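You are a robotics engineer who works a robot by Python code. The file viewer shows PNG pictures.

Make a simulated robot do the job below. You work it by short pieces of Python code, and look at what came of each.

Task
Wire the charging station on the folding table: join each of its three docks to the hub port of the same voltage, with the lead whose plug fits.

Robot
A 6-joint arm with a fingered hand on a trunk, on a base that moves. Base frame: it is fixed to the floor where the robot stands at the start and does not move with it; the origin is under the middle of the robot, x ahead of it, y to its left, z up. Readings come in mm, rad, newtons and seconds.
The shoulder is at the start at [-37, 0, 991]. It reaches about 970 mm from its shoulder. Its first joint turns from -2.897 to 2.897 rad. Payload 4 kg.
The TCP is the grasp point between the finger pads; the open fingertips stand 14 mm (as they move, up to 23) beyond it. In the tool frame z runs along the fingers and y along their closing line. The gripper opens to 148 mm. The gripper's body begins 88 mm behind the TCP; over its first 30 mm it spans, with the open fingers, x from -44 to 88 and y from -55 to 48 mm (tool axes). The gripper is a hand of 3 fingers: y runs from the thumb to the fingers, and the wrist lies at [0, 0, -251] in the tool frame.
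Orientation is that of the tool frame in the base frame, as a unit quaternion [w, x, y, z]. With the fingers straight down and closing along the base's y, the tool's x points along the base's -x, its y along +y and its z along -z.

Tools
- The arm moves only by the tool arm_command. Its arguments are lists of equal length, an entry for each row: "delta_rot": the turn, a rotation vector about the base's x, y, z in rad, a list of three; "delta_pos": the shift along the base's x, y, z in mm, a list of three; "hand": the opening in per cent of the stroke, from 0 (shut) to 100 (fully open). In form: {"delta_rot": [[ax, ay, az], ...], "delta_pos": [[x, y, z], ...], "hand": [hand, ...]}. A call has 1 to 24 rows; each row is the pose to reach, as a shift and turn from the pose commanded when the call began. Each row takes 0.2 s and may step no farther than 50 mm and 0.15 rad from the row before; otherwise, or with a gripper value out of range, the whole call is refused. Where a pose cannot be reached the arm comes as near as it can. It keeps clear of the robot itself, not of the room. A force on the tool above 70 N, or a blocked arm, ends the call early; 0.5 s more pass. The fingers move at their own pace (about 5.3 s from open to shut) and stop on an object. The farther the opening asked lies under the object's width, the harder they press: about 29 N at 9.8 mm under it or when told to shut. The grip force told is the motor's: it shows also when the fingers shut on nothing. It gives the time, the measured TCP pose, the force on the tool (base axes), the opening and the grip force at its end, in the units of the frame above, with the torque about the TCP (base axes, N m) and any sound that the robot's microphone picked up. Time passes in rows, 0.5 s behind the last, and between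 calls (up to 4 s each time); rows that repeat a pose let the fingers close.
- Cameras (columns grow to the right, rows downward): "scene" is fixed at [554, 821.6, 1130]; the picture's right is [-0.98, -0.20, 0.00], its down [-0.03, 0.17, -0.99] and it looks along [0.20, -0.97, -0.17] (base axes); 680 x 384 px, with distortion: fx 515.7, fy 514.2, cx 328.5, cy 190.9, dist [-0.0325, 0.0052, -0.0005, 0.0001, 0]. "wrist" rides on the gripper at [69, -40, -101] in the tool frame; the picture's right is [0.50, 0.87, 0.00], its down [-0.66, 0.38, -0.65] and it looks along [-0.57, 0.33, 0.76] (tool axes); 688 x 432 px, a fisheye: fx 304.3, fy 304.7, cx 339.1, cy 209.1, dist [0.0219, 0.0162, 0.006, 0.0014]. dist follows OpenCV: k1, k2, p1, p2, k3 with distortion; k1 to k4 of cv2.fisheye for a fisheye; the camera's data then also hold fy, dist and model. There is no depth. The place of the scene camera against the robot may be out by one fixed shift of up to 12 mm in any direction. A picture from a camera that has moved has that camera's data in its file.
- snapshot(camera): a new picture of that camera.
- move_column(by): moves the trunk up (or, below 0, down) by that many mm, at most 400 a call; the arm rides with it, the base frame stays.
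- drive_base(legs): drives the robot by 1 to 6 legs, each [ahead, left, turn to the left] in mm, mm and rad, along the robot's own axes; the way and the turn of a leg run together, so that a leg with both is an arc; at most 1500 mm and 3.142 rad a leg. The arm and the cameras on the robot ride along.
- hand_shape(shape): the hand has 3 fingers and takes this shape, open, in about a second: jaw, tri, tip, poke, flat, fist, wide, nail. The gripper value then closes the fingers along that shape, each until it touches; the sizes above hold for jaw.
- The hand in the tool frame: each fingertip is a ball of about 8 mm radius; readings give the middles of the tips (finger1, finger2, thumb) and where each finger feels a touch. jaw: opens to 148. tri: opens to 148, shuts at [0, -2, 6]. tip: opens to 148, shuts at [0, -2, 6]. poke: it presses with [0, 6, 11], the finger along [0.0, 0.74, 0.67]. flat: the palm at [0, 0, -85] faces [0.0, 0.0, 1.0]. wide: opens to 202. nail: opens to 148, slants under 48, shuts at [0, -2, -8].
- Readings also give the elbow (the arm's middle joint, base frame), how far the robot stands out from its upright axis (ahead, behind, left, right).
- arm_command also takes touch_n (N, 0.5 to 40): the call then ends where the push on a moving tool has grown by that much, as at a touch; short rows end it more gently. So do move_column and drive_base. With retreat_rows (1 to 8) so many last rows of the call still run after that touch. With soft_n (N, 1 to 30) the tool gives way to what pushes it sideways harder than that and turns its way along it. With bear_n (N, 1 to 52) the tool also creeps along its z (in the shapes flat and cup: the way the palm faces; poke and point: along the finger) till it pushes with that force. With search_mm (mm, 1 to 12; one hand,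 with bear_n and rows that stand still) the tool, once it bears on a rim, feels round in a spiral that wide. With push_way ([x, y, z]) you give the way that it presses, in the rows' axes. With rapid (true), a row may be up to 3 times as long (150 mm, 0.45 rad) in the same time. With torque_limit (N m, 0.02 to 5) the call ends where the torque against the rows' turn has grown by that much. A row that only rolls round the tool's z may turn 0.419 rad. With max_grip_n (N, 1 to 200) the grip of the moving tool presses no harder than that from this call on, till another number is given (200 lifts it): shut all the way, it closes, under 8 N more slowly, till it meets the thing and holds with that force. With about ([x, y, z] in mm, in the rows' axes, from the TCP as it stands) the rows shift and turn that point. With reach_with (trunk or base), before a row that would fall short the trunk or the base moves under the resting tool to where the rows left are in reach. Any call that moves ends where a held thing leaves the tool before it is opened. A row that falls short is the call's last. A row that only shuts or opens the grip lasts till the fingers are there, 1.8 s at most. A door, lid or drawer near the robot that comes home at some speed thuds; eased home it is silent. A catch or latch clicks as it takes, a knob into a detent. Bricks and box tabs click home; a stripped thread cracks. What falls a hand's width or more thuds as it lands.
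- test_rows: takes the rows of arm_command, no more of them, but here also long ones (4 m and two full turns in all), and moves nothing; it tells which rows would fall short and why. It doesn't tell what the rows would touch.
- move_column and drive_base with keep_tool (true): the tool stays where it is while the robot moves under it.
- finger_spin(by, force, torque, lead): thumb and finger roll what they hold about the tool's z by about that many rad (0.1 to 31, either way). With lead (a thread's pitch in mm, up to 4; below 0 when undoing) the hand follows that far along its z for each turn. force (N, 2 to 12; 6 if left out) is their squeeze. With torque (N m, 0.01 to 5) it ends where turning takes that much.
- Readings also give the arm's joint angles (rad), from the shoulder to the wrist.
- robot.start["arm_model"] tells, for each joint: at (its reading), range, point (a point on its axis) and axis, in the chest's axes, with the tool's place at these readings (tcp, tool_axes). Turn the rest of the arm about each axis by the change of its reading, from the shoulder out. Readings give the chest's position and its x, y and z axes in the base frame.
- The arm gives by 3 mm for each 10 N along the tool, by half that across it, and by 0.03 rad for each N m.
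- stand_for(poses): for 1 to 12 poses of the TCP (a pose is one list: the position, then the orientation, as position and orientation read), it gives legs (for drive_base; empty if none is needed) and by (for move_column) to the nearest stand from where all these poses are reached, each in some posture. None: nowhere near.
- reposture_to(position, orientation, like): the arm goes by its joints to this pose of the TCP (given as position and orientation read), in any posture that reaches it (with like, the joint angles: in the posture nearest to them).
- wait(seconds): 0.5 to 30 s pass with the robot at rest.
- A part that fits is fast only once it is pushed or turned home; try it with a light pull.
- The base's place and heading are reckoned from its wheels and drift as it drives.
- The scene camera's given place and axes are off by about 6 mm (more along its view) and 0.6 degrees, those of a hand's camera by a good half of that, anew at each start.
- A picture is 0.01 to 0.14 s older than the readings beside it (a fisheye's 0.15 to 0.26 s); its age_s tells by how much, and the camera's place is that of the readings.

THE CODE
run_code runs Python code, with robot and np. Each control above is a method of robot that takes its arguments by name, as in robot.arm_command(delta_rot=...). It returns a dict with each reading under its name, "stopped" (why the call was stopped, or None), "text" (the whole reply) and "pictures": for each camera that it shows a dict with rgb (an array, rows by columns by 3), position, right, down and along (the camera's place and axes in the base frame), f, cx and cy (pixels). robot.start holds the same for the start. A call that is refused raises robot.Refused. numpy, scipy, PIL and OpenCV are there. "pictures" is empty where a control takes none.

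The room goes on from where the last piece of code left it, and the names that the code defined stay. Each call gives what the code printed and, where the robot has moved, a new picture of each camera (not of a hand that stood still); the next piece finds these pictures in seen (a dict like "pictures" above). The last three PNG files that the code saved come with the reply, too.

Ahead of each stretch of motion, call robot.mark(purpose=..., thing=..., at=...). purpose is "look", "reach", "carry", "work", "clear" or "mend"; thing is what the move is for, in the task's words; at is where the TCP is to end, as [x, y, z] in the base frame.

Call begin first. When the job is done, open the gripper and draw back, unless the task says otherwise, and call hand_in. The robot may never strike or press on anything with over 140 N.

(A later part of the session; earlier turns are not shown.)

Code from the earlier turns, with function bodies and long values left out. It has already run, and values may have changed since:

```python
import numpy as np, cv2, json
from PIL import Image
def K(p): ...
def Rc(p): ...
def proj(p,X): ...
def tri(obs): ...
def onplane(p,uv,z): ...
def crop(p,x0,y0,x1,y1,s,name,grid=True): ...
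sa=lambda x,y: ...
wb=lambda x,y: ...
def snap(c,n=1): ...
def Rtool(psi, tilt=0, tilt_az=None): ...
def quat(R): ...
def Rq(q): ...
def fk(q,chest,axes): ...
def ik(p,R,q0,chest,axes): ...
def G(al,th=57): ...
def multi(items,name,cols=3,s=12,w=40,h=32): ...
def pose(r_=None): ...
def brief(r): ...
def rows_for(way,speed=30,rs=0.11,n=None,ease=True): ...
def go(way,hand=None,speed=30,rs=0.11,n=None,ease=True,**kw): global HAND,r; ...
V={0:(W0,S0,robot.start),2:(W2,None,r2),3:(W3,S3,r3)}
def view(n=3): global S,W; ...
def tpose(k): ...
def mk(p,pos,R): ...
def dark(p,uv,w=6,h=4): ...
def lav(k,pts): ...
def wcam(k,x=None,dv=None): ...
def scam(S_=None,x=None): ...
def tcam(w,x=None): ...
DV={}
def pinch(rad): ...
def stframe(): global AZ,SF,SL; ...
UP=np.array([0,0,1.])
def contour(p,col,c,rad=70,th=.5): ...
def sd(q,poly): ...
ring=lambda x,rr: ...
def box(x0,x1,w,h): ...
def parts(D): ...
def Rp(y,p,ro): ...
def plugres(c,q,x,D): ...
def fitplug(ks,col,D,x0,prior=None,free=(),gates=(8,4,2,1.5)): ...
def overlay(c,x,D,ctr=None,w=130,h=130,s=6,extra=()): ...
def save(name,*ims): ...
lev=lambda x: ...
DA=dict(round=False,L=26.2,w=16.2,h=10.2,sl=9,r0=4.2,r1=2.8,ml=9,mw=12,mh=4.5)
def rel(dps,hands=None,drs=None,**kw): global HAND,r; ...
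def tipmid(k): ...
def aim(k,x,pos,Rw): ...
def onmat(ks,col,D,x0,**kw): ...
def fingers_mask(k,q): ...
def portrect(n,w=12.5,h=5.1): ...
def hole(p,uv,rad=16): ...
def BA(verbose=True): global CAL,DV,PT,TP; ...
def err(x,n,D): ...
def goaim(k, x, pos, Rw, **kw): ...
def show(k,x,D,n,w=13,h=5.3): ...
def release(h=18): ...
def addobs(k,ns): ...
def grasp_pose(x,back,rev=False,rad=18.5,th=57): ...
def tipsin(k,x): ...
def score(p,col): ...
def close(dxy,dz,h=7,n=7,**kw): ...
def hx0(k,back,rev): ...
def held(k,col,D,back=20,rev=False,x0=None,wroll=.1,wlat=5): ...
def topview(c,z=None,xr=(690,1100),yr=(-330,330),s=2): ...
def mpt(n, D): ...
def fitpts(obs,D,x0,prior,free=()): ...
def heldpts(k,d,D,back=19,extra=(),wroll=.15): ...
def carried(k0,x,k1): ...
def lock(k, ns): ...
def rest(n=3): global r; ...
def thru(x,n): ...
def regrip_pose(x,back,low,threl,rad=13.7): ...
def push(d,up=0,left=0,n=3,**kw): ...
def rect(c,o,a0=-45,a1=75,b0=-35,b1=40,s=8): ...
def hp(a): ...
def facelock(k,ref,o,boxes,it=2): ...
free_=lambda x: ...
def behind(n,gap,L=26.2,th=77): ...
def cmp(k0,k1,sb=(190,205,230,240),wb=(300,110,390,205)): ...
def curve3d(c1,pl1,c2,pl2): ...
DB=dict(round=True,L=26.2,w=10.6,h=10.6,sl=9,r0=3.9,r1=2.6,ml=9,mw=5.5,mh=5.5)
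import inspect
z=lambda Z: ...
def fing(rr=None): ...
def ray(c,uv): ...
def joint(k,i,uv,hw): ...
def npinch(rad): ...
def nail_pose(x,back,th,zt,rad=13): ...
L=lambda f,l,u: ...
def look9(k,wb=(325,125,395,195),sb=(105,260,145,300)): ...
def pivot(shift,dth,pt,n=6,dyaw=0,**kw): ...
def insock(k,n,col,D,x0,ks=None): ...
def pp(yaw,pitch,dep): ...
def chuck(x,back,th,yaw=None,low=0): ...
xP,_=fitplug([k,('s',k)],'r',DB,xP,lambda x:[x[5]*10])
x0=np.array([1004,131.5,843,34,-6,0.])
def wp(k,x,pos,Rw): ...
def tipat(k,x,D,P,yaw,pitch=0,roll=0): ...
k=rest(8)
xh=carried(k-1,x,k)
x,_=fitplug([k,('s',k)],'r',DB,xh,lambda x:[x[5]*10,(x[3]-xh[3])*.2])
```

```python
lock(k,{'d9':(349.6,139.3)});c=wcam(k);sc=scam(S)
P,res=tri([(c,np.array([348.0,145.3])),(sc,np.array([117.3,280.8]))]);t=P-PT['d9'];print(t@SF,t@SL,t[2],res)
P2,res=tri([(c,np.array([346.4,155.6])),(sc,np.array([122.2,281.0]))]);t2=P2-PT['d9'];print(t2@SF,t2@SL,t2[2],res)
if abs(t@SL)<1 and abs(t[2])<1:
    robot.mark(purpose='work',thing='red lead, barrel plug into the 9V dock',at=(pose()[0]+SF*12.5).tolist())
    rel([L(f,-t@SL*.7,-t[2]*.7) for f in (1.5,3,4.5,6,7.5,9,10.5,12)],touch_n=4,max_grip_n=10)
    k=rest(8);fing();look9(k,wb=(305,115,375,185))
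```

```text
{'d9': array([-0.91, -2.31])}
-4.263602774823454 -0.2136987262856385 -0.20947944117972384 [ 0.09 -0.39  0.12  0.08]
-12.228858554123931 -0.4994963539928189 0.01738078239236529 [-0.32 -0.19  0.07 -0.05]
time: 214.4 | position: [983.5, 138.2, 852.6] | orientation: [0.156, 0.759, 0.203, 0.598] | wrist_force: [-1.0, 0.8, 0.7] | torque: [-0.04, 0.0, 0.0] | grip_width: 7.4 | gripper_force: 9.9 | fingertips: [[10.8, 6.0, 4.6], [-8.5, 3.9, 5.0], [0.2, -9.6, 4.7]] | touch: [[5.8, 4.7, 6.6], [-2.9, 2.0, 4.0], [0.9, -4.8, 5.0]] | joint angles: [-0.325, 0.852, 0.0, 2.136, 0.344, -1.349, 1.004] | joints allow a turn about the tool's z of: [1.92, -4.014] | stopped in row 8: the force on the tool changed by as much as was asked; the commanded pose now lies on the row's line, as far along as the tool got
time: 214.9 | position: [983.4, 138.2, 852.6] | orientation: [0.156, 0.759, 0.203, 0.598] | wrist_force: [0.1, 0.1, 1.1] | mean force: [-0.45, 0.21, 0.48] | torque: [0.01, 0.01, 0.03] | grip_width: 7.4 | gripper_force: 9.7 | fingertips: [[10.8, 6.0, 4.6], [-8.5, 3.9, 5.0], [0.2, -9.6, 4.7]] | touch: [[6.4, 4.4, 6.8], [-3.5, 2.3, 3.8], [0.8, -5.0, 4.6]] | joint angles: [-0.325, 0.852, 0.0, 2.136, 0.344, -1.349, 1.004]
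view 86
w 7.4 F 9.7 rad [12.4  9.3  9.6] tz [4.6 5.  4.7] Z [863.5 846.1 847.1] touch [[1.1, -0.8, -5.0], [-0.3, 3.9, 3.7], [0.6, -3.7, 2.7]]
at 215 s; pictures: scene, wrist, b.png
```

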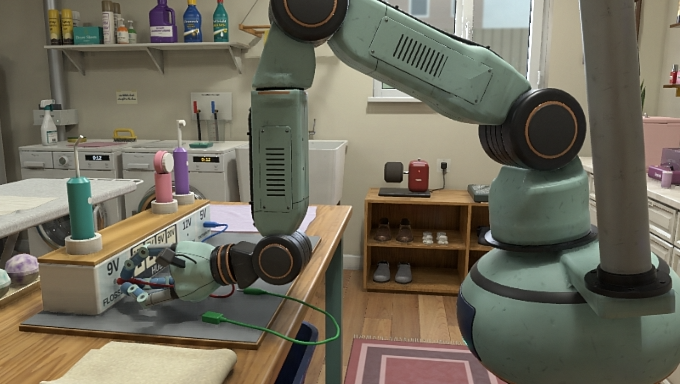

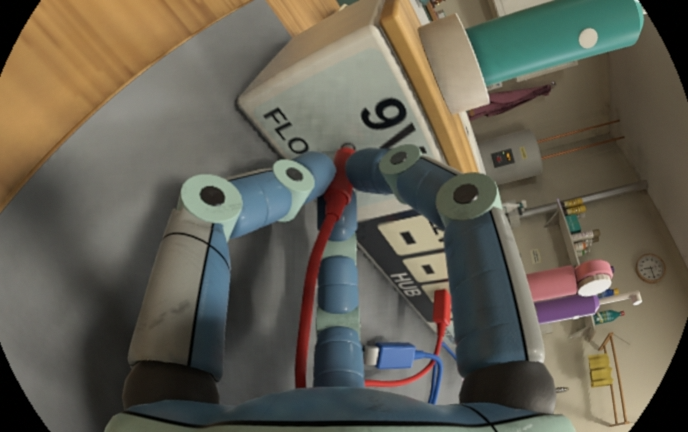

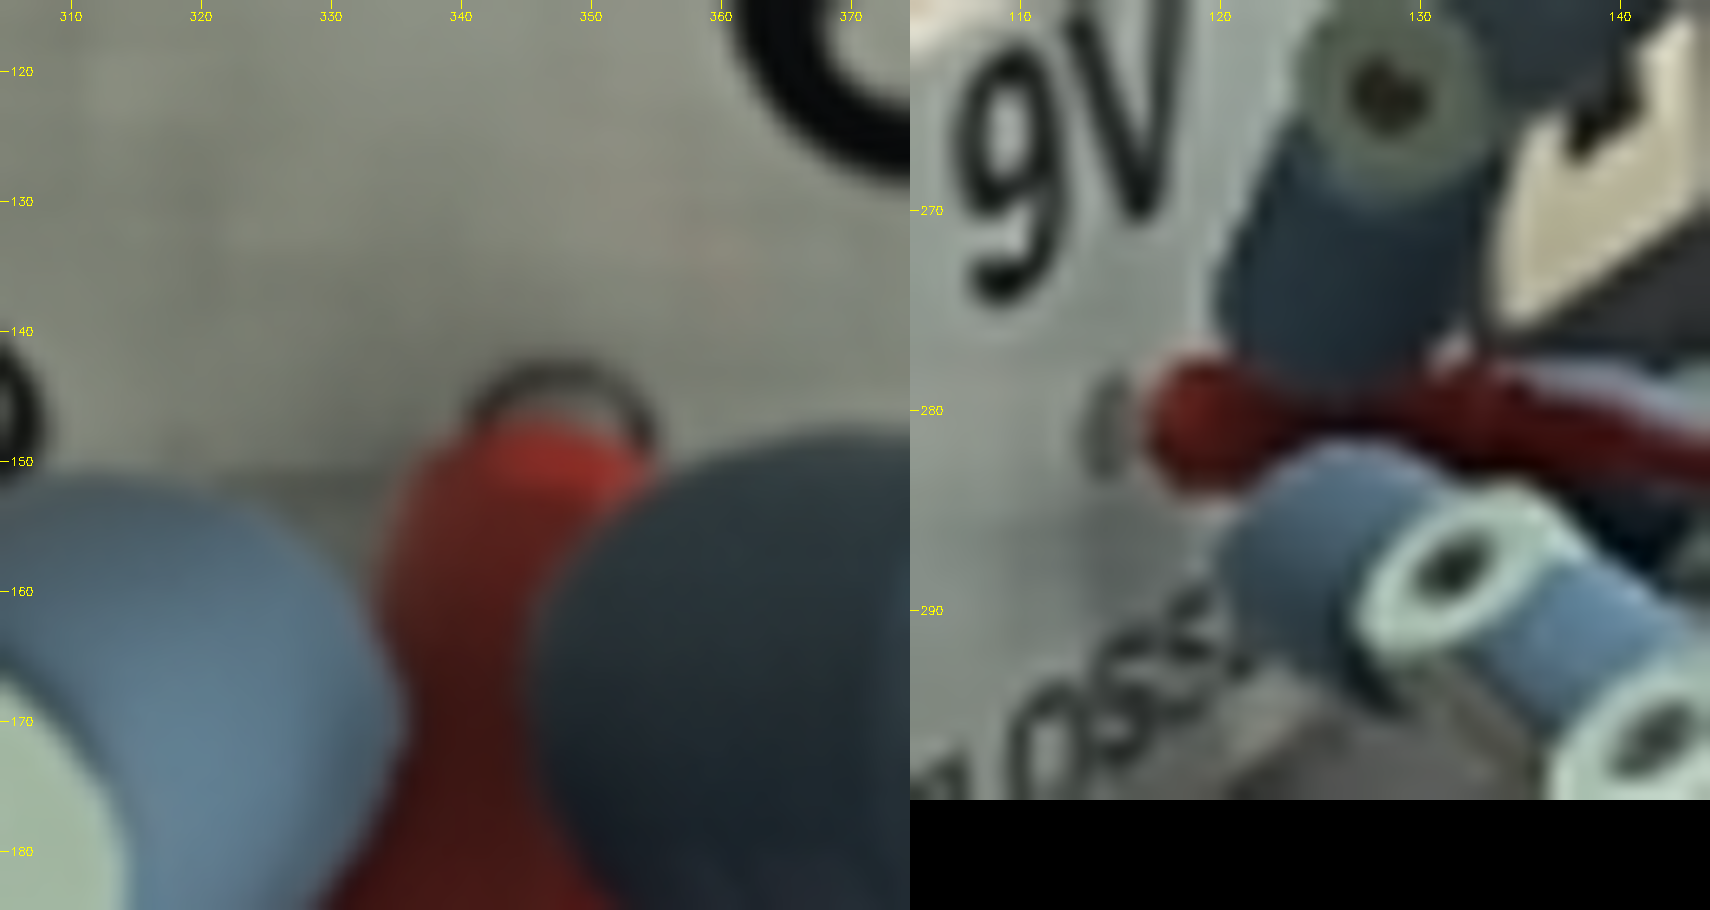

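```python
rel([L(f,0,0) for f in (0,0,3,6,9,12,12)],max_grip_n=17)
k=view(8);fing();look9(k,wb=(305,115,375,185))
```

```text
time: 216.5 | position: [990.7, 138.5, 852.6] | orientation: [0.157, 0.759, 0.204, 0.598] | wrist_force: [-11.7, -0.2, 0.0] | torque: [0.01, -0.05, 0.03] | grip_width: 7.5 | gripper_force: 17.0 | fingertips: [[9.9, 7.0, 5.6], [-6.9, 3.4, 4.9], [0.2, -8.6, 5.2]] | touch: [[6.2, 4.8, 6.0], [-3.4, 2.0, 3.7], [0.5, -5.1, 4.3]] | joint angles: [-0.318, 0.855, 0.0, 2.11, 0.34, -1.325, 0.995] | joints allow a turn about the tool's z of: [1.92, -4.014] | heard: snap
view 87
w 7.5 F 17.0 rad [12.1  7.7  8.6] tz [5.6 4.9 5.2] Z [863.  847.3 847.4] touch [[-0.6, 0.1, -4.3], [-0.6, 3.0, 2.6], [-0.4, -2.9, 2.2]]
at 217 s; pictures: scene, wrist, b.png
```

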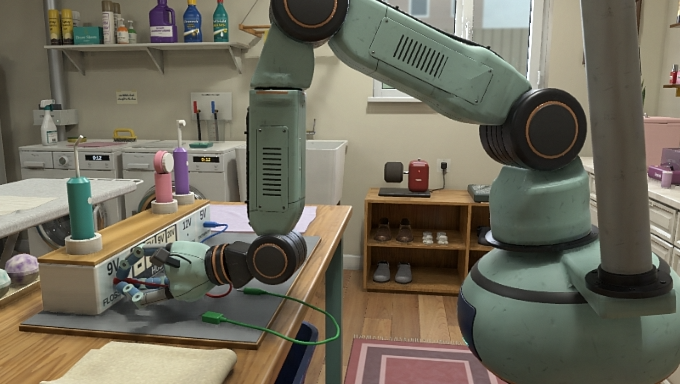

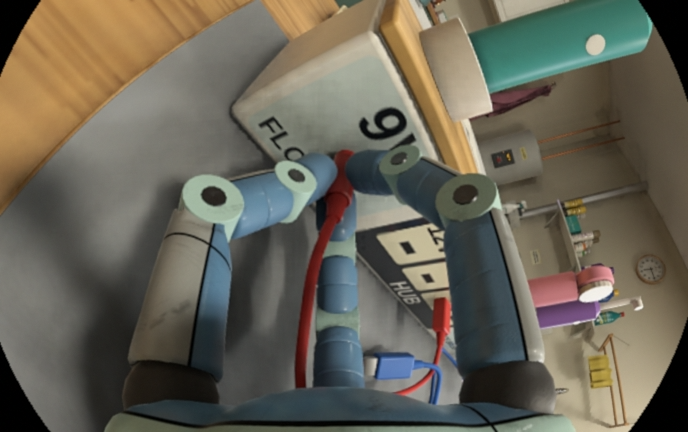

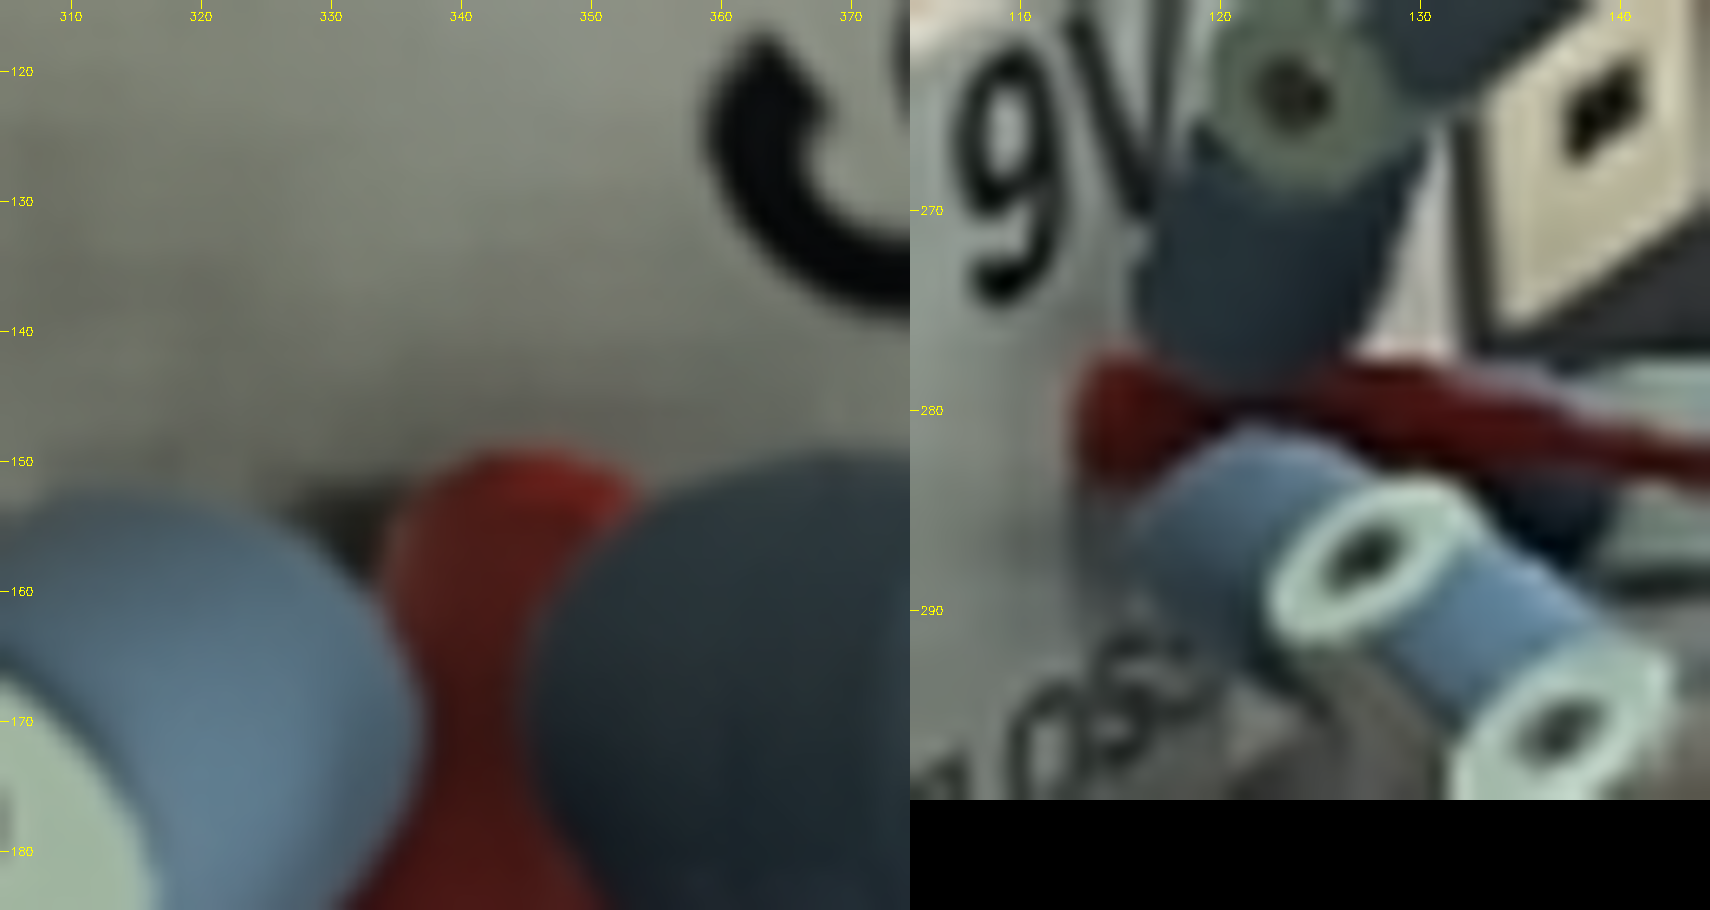

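```python
robot.mark(purpose='work',thing='red lead, barrel plug: light pull to check',at=(pose()[0]-SF*3).tolist())
push(-7.5)
k=view(4);look9(k,wb=(305,115,375,185))
```

```text
time: 217.6 | position: [990.4, 137.9, 851.4] | orientation: [0.156, 0.759, 0.203, 0.599] | wrist_force: [3.9, 0.0, 1.5] | mean force: [3.37, 0.66, 1.25] | torque: [-0.04, -0.05, 0.0] | grip_width: 7.3 | gripper_force: 17.2 | fingertips: [[11.5, 6.6, 4.6], [-6.7, 2.7, 5.4], [0.2, -8.6, 5.2]] | touch: [[7.6, 4.1, 5.8], [-3.1, 1.5, 4.0], [1.2, -5.3, 3.6]] | joint angles: [-0.319, 0.855, 0.0, 2.117, 0.34, -1.337, 1.0] | joints allow a turn about the tool's z of: [1.92, -4.014]
view 88
at 218 s; pictures: scene, wrist, b.png
```

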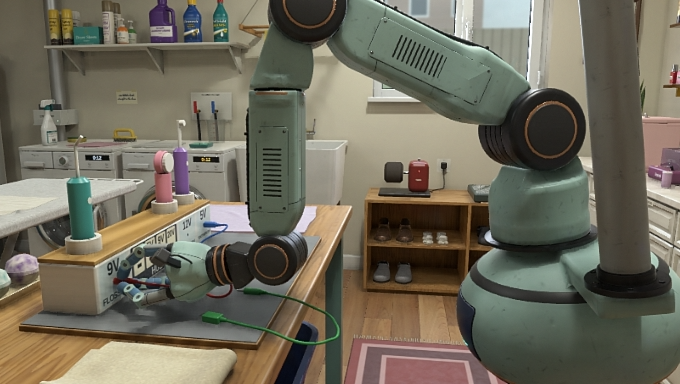

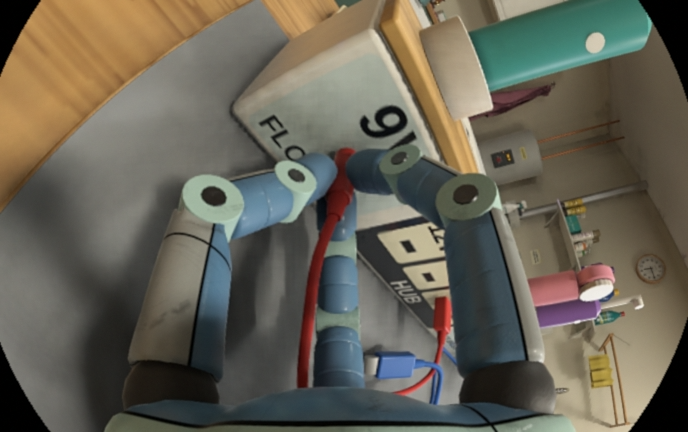

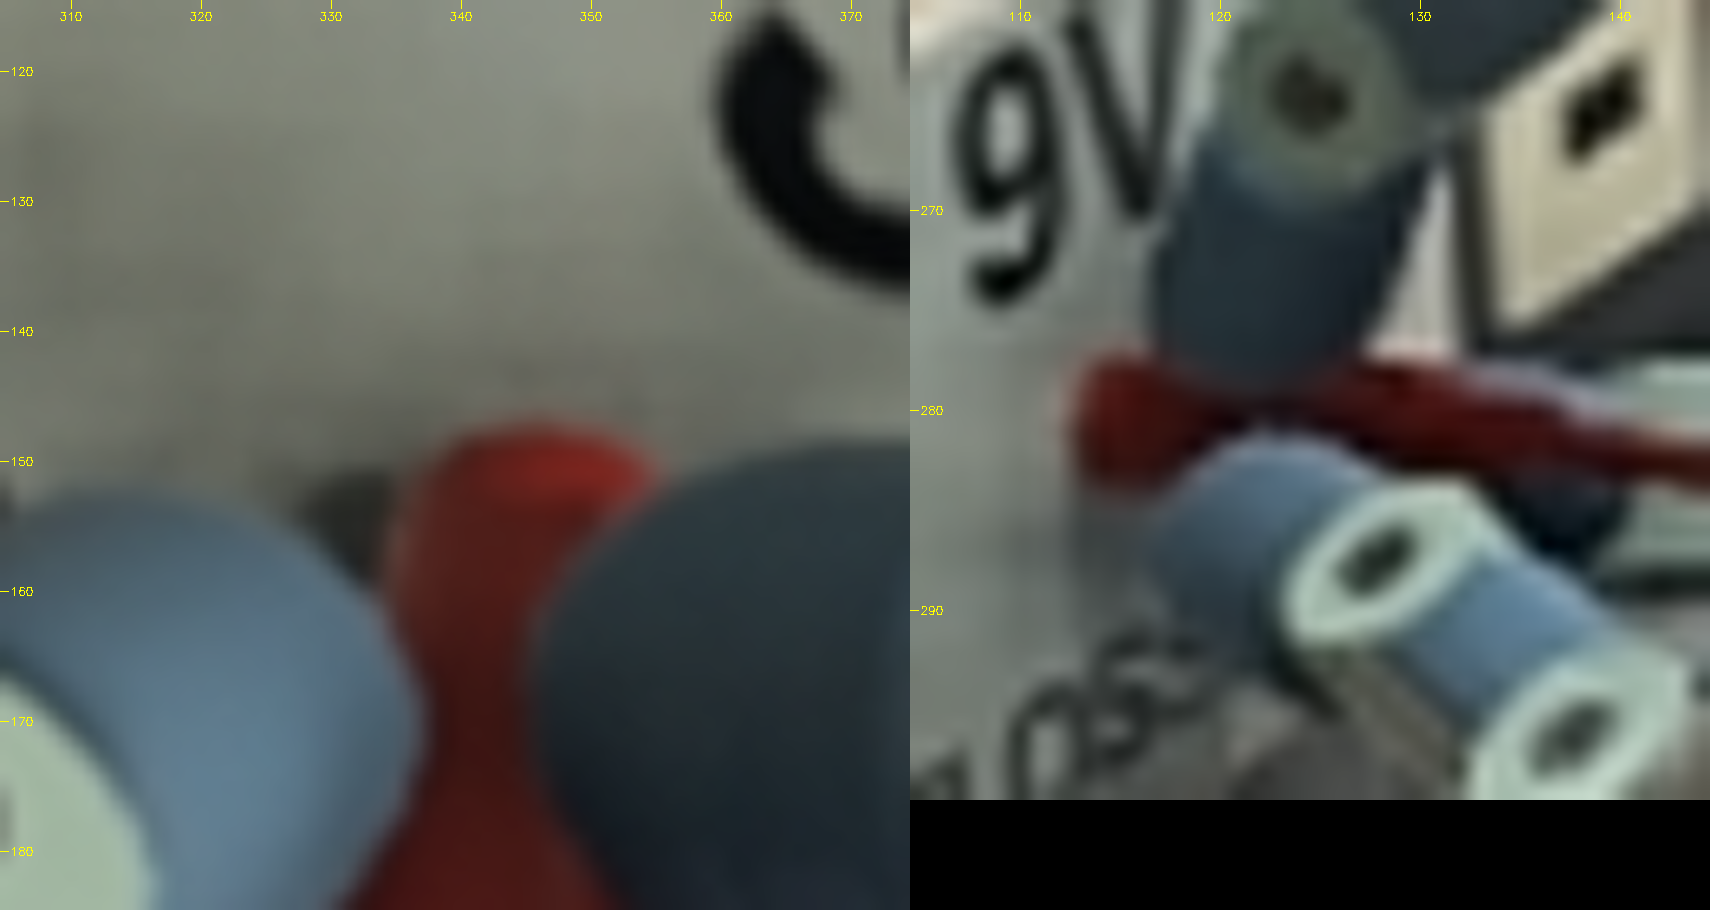

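```python
robot.mark(purpose='clear',thing='red lead, barrel plug, seated',at=(pose()[0]+L(-28,0,45)).tolist())
rel([L(1.5,0,.5),L(1.5,0,.5),L(1,0,.8),L(0,0,1.5),L(-2,0,4),L(-6,0,13),L(-13,0,26),L(-22,0,38),L(-28,0,45)],[0]+[19]*8)
k=rest(6)
Image.fromarray(cv2.resize(W['rgb'],None,fx=2,fy=2,interpolation=cv2.INTER_CUBIC)).save('a.png');crop(S,95,215,265,320,9,'c.png')
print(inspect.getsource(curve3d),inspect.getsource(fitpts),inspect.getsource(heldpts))
```

```text
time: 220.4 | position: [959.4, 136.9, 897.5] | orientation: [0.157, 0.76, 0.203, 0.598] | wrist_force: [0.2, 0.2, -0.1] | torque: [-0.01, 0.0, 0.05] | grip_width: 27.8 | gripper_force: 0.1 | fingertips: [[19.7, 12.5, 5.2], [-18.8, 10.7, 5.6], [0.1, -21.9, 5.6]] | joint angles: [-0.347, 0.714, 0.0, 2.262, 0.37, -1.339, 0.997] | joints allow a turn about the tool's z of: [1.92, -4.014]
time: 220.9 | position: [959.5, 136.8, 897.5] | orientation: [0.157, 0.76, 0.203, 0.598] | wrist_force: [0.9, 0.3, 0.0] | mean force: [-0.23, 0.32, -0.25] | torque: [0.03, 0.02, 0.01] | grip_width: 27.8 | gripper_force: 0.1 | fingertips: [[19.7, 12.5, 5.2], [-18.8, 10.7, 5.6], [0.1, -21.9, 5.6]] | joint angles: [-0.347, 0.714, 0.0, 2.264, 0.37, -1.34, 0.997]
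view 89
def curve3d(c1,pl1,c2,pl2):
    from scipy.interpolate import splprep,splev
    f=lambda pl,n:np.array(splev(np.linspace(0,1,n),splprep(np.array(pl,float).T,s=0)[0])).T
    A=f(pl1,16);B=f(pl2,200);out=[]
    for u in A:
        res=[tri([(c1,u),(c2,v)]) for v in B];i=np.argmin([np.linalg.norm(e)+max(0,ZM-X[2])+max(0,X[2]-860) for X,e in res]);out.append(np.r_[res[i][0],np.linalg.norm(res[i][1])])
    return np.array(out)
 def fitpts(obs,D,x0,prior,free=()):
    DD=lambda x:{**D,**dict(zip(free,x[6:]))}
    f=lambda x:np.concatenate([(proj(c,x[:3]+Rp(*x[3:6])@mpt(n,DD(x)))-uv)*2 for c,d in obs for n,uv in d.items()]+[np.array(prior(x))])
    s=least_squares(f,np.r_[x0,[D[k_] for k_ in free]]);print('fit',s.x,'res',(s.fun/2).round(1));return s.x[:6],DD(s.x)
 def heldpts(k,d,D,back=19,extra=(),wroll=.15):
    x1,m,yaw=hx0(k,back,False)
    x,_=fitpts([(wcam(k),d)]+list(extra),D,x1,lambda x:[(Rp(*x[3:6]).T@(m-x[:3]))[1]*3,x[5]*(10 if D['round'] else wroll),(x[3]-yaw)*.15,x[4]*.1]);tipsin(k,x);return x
at 221 s; pictures: scene, wrist, a.png, c.png
```

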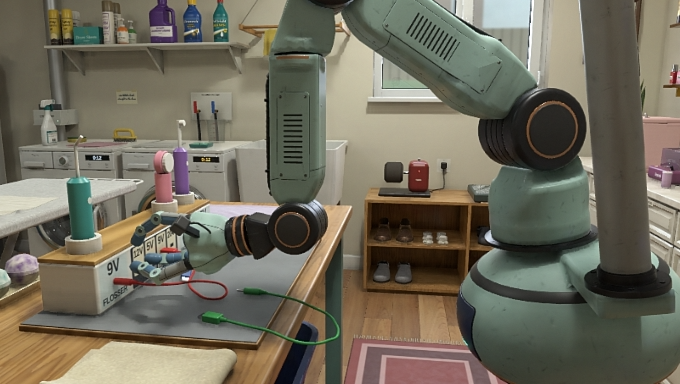

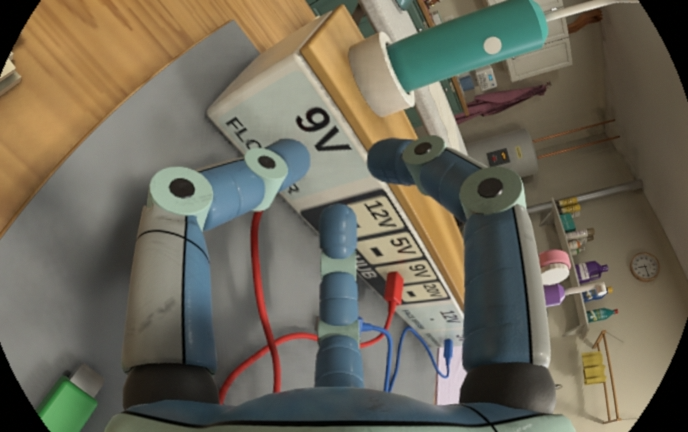

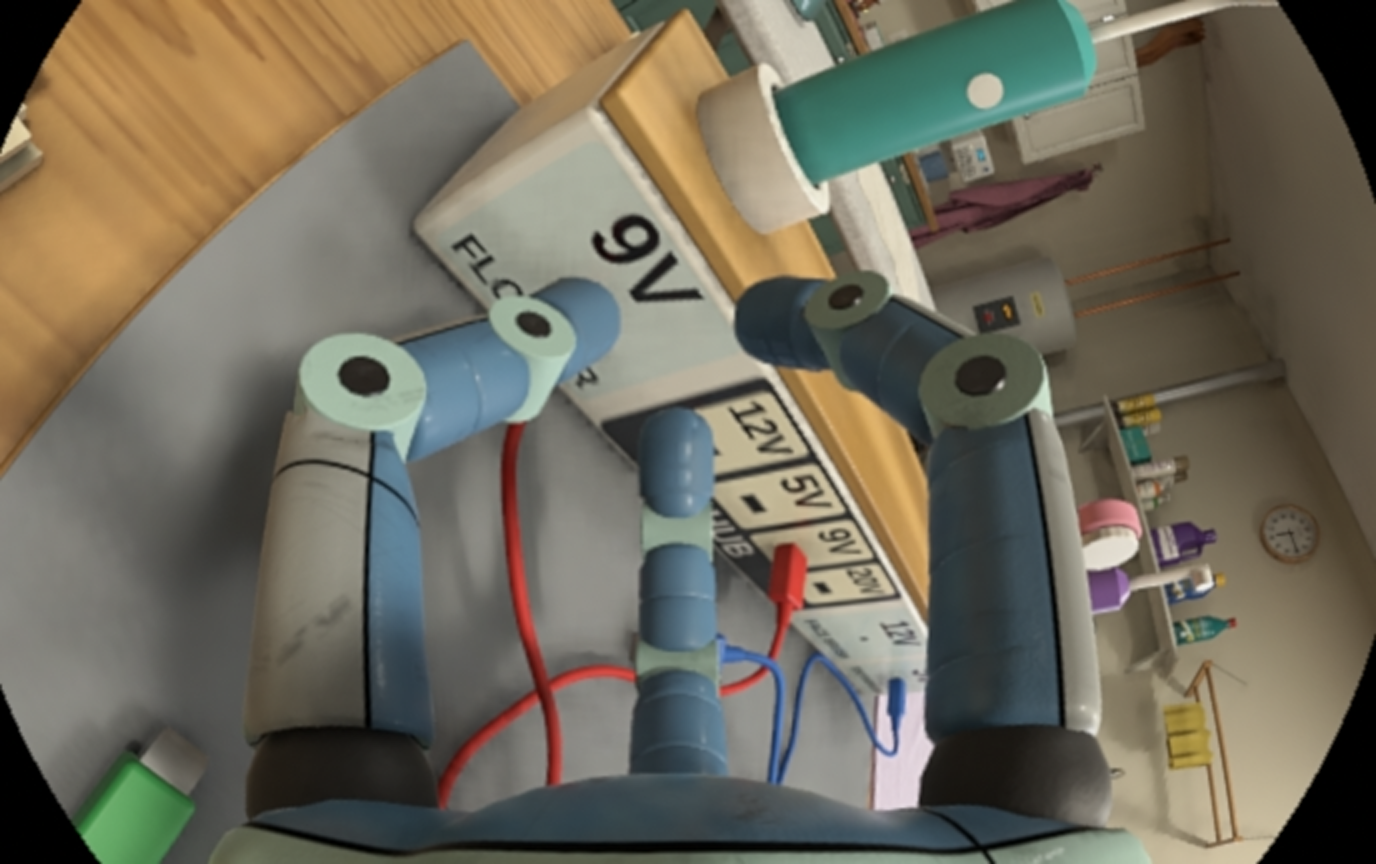

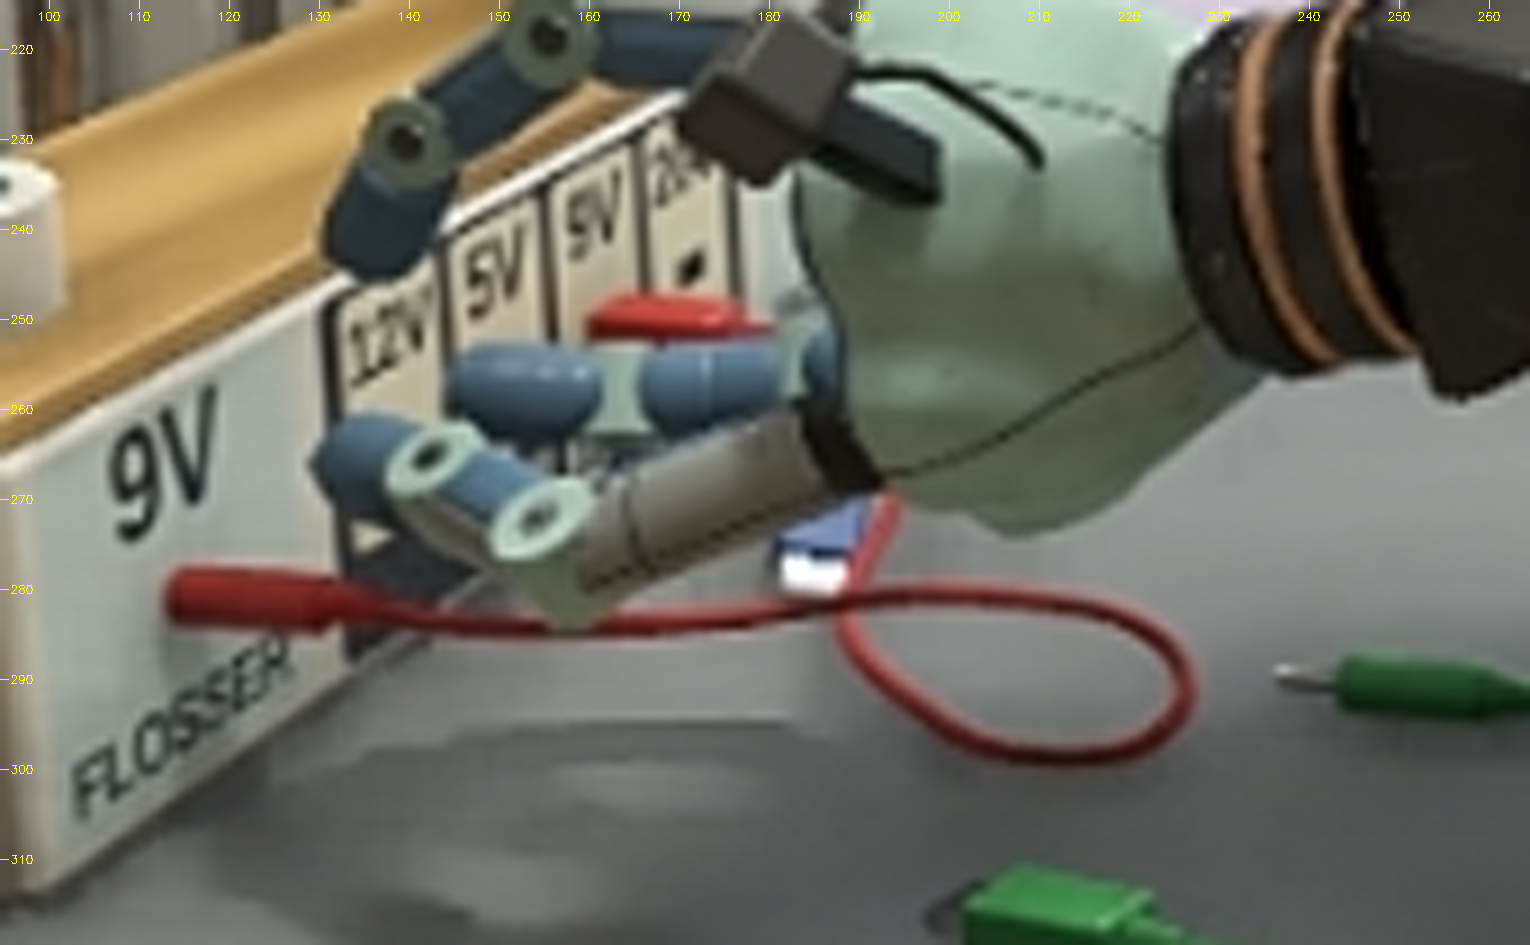

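```python
robot.mark(purpose='reach',thing='blue lead, hub plug',at=[935,-50,900])
go([(np.array([945.,40,908]),G(12,66)),(np.array([935.,-50,900]),G(22,57))],hand=19,speed=26)
k=rest(6)
Image.fromarray(cv2.resize(W['rgb'],None,fx=2,fy=2,interpolation=cv2.INTER_CUBIC)).save('a.png');crop(S,135,215,265,305,11,'c.png')
save('b.png',topview(wcam(k)))
```

```text
time: 223.2 | position: [934.4, -51.6, 899.3] | orientation: [0.033, 0.789, 0.385, 0.478] | wrist_force: [-0.7, -0.1, 0.4] | torque: [-0.01, -0.01, 0.03] | grip_width: 27.8 | gripper_force: 0.1 | fingertips: [[19.7, 12.5, 5.2], [-18.8, 10.7, 5.6], [0.1, -21.9, 5.6]] | joint angles: [0.379, 0.503, 0.0, 2.25, -0.892, -0.878, 1.314] | joints allow a turn about the tool's z of: [1.571, -4.189]
time: 223.7 | position: [934.6, -51.2, 899.3] | orientation: [0.033, 0.789, 0.385, 0.478] | wrist_force: [-0.3, 0.6, -0.2] | mean force: [0.13, -0.12, 0.02] | torque: [0.0, 0.01, -0.02] | grip_width: 27.8 | gripper_force: 0.0 | fingertips: [[19.7, 12.5, 5.2], [-18.8, 10.7, 5.6], [0.1, -21.9, 5.6]] | joint angles: [0.377, 0.503, 0.0, 2.251, -0.89, -0.876, 1.312]
view 90
at 224 s; pictures: scene, wrist, a.png, c.png, b.png
```

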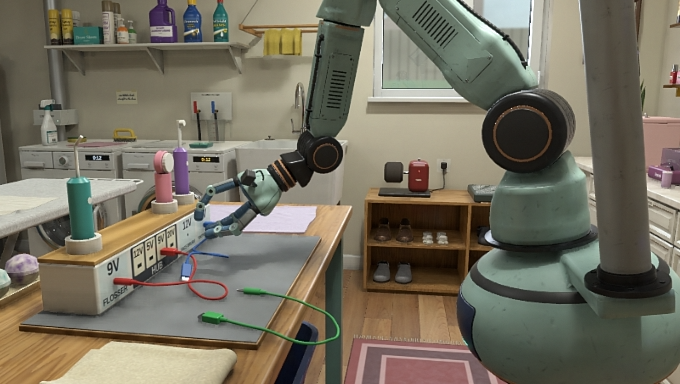

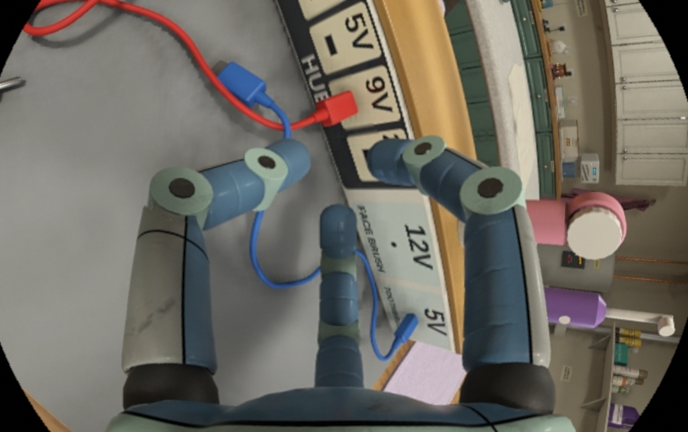

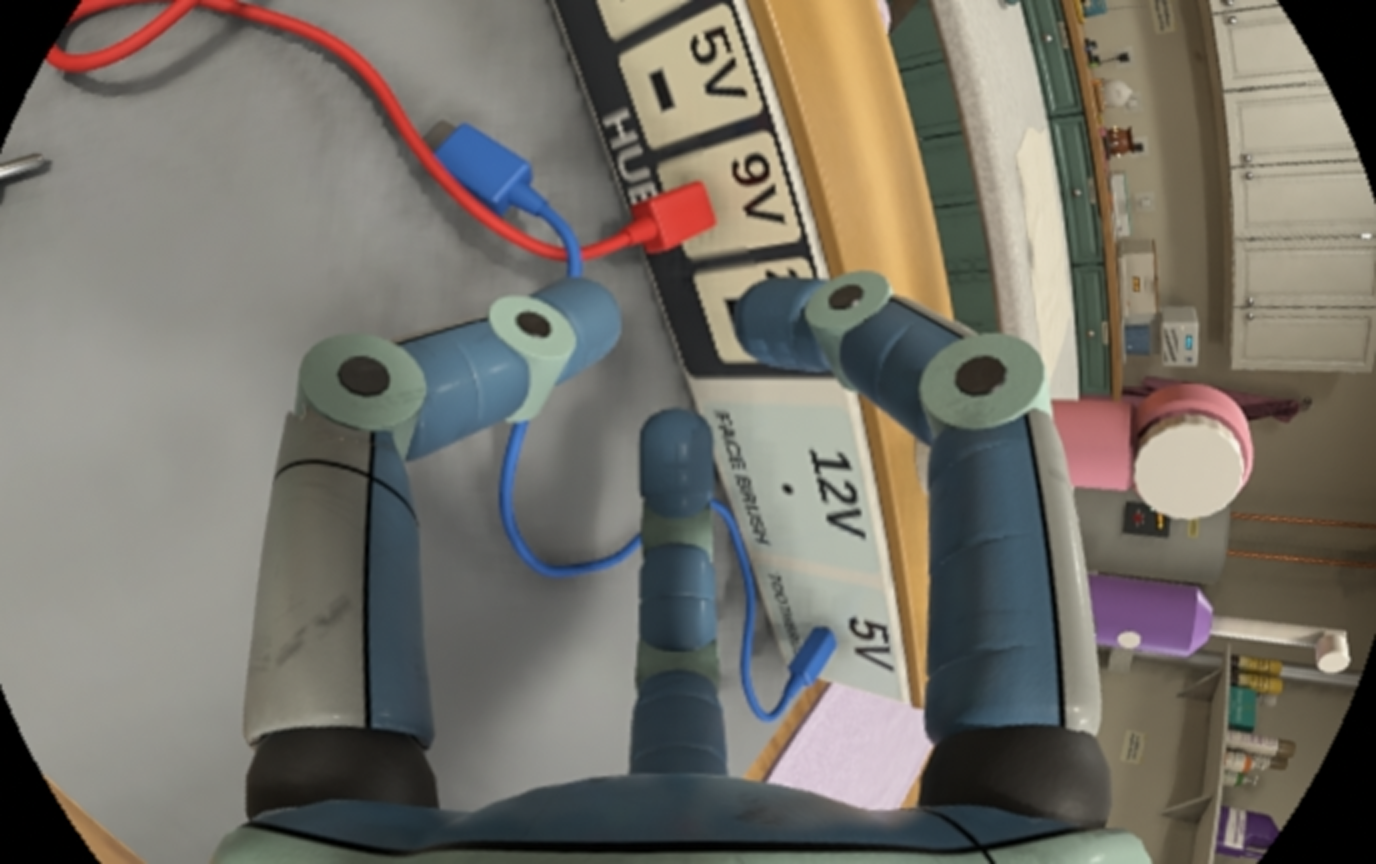

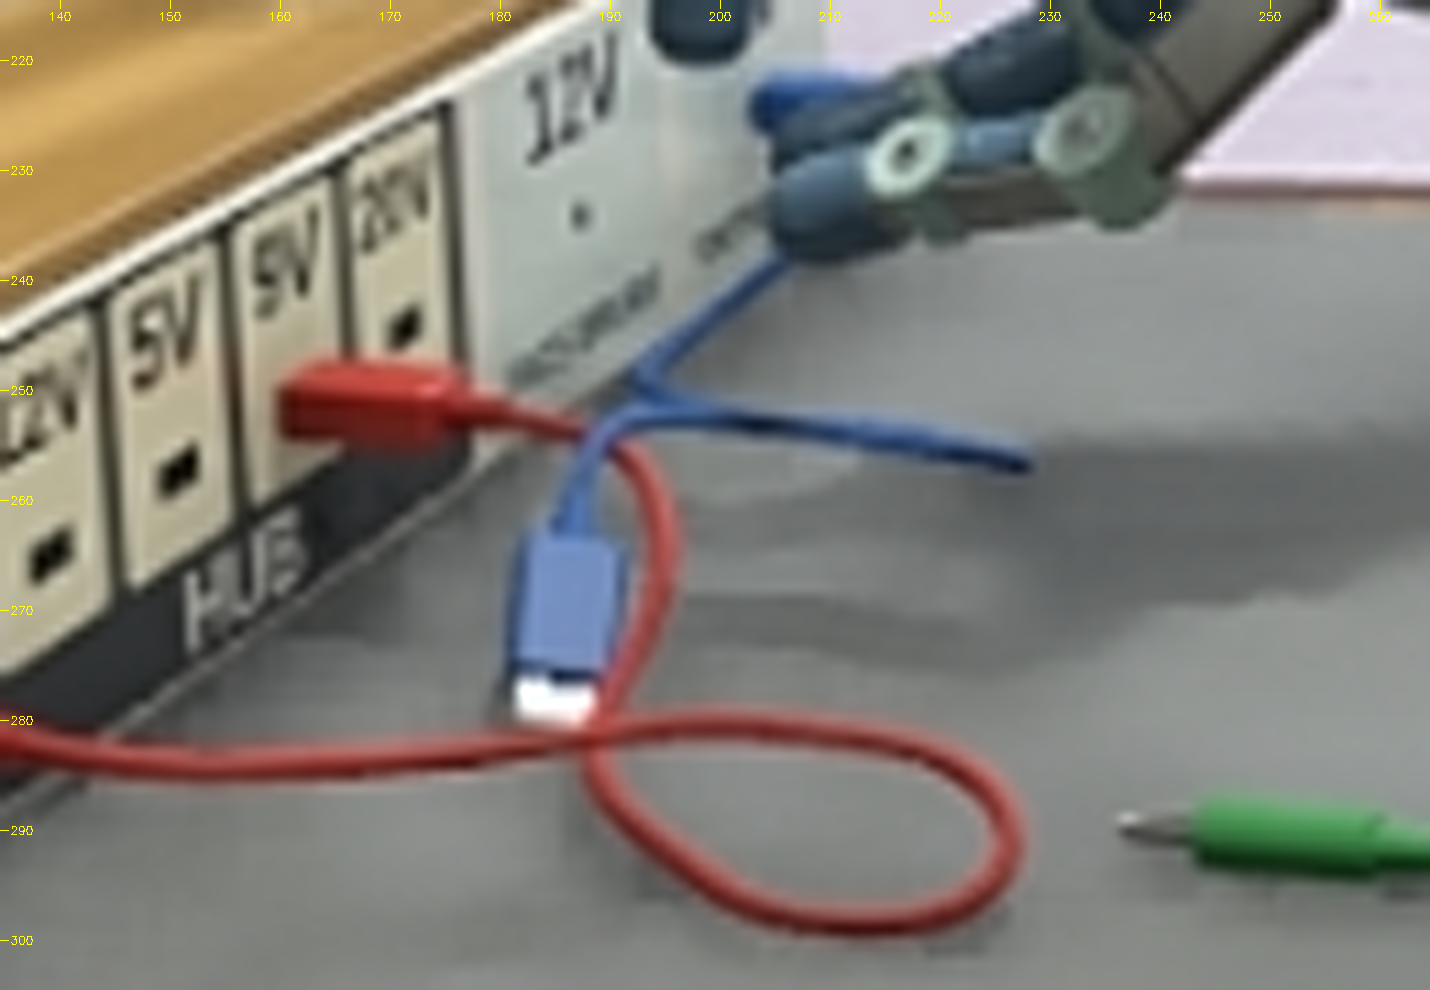

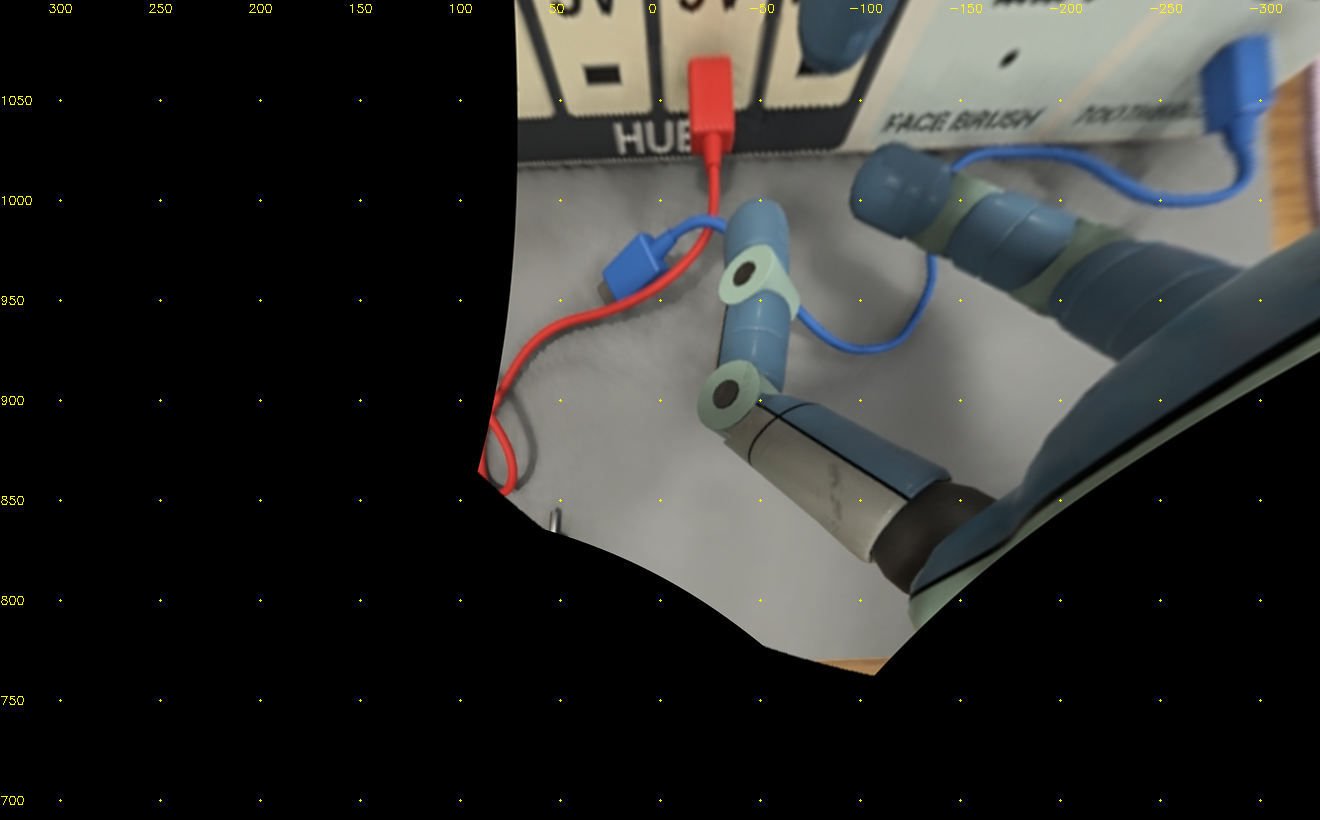

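```python
lock(k,['h5']);print(DV[k])
xA,_=fitplug([90,('s',90),86],'b',DA,np.array([953,21,821,112,-32,-5.]))
save('a.png',overlay(wcam(90),xA,DA,w=100,h=100,s=6),overlay(scam(S),xA,DA,w=50,h=50,s=12),overlay(wcam(86),xA,DA,w=100,h=100,s=6))
redc=curve3d(wcam(90),[(315,118),(300,124),(280,127),(260,121),(240,108),(220,88),(202,65),(188,43),(170,25)],scam(S),[(181,251.7),(186,253),(191,256),(194,260),(195,266),(194,271),(191,277),(188.5,283),(190,288),(195,292)])
print(redc.round(1))
bl=curve3d(wcam(90),[(275,107),(283,117),(287,128),(287,137)],scam(S),[(187,260),(188,255.5),(190,253.3),(194,252.3),(200,252.5)]);print(bl[::5].round(1))
bl2=curve3d(wcam(90),[(261,212),(254,235),(254,258),(263,278),(280,286),(300,283),(318,272)],scam(S),[(205,253),(215,254.3),(223,255.7),(228,256.7),(221,256.3),(210,254),(200,252.3),(194,249.5)]);print(bl2.round(1))
crop(V[59][0],220,110,340,330,4,'b.png')
```

```text
{'h5': array([ 0.2 , -0.27])}
[-0.09 -0.13 -0.14 -0.    0.   -0.  ]
fit [951.05  21.89 824.55 111.59 -26.18  24.91] n [107, 8, 53] rms 0.76
[[981.5 -23.8 852.1   1.1]
 [973.7 -24.1 850.4   0.2]
 [966.  -23.5 847.8   0.2]
 [959.7 -21.3 844.8   0.2]
 [954.2 -17.1 842.2   0.2]
 [949.7 -11.9 839.7   0.2]
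 [946.1  -6.1 837.4   0.2]
 [943.2   0.2 835.2   0.1]
 [940.6   6.8 833.7   0.1]
 [938.5  13.6 831.8   0.1]
 [944.5  23.8 815.4   0.1]
 [941.7  31.1 816.    0.1]
 [938.3  37.9 818.7   0.1]
 [935.1  44.6 820.9   0.1]
 [932.   51.5 821.    0.1]
 [928.1  58.2 819.6   0.2]]
[[962.9  -9.8 843.6   0.2]
 [965.2 -15.9 844.4   0.2]
 [969.2 -22.8 840.1   0.2]
 [958.8 -28.  850.5   0.2]]
[[ 932.5  -62.3  837.9    0.2]
 [ 930.6  -66.8  834.1    0.2]
 [ 927.9  -71.   832.1    0.2]
 [ 925.6  -75.7  830.1    0.2]
 [ 922.8  -80.   830.1    0.2]
 [ 922.4  -86.6  826.1    0.2]
 [ 921.2  -92.5  825.1    0.2]
 [ 922.  -100.3  821.6    0.2]
 [ 923.9 -107.8  819.3    0.2]
 [ 927.9 -115.7  816.9    0.2]
 [ 933.6 -123.   814.9    0.2]
 [ 940.6 -128.9  813.4    0.3]
 [ 948.  -133.3  812.6    0.2]
 [ 955.8 -136.   812.5    0.2]
 [ 963.5 -137.3  812.9    0.2]
 [ 970.7 -137.4  813.5    0.2]]
at 224 s; pictures: a.png, b.png
```

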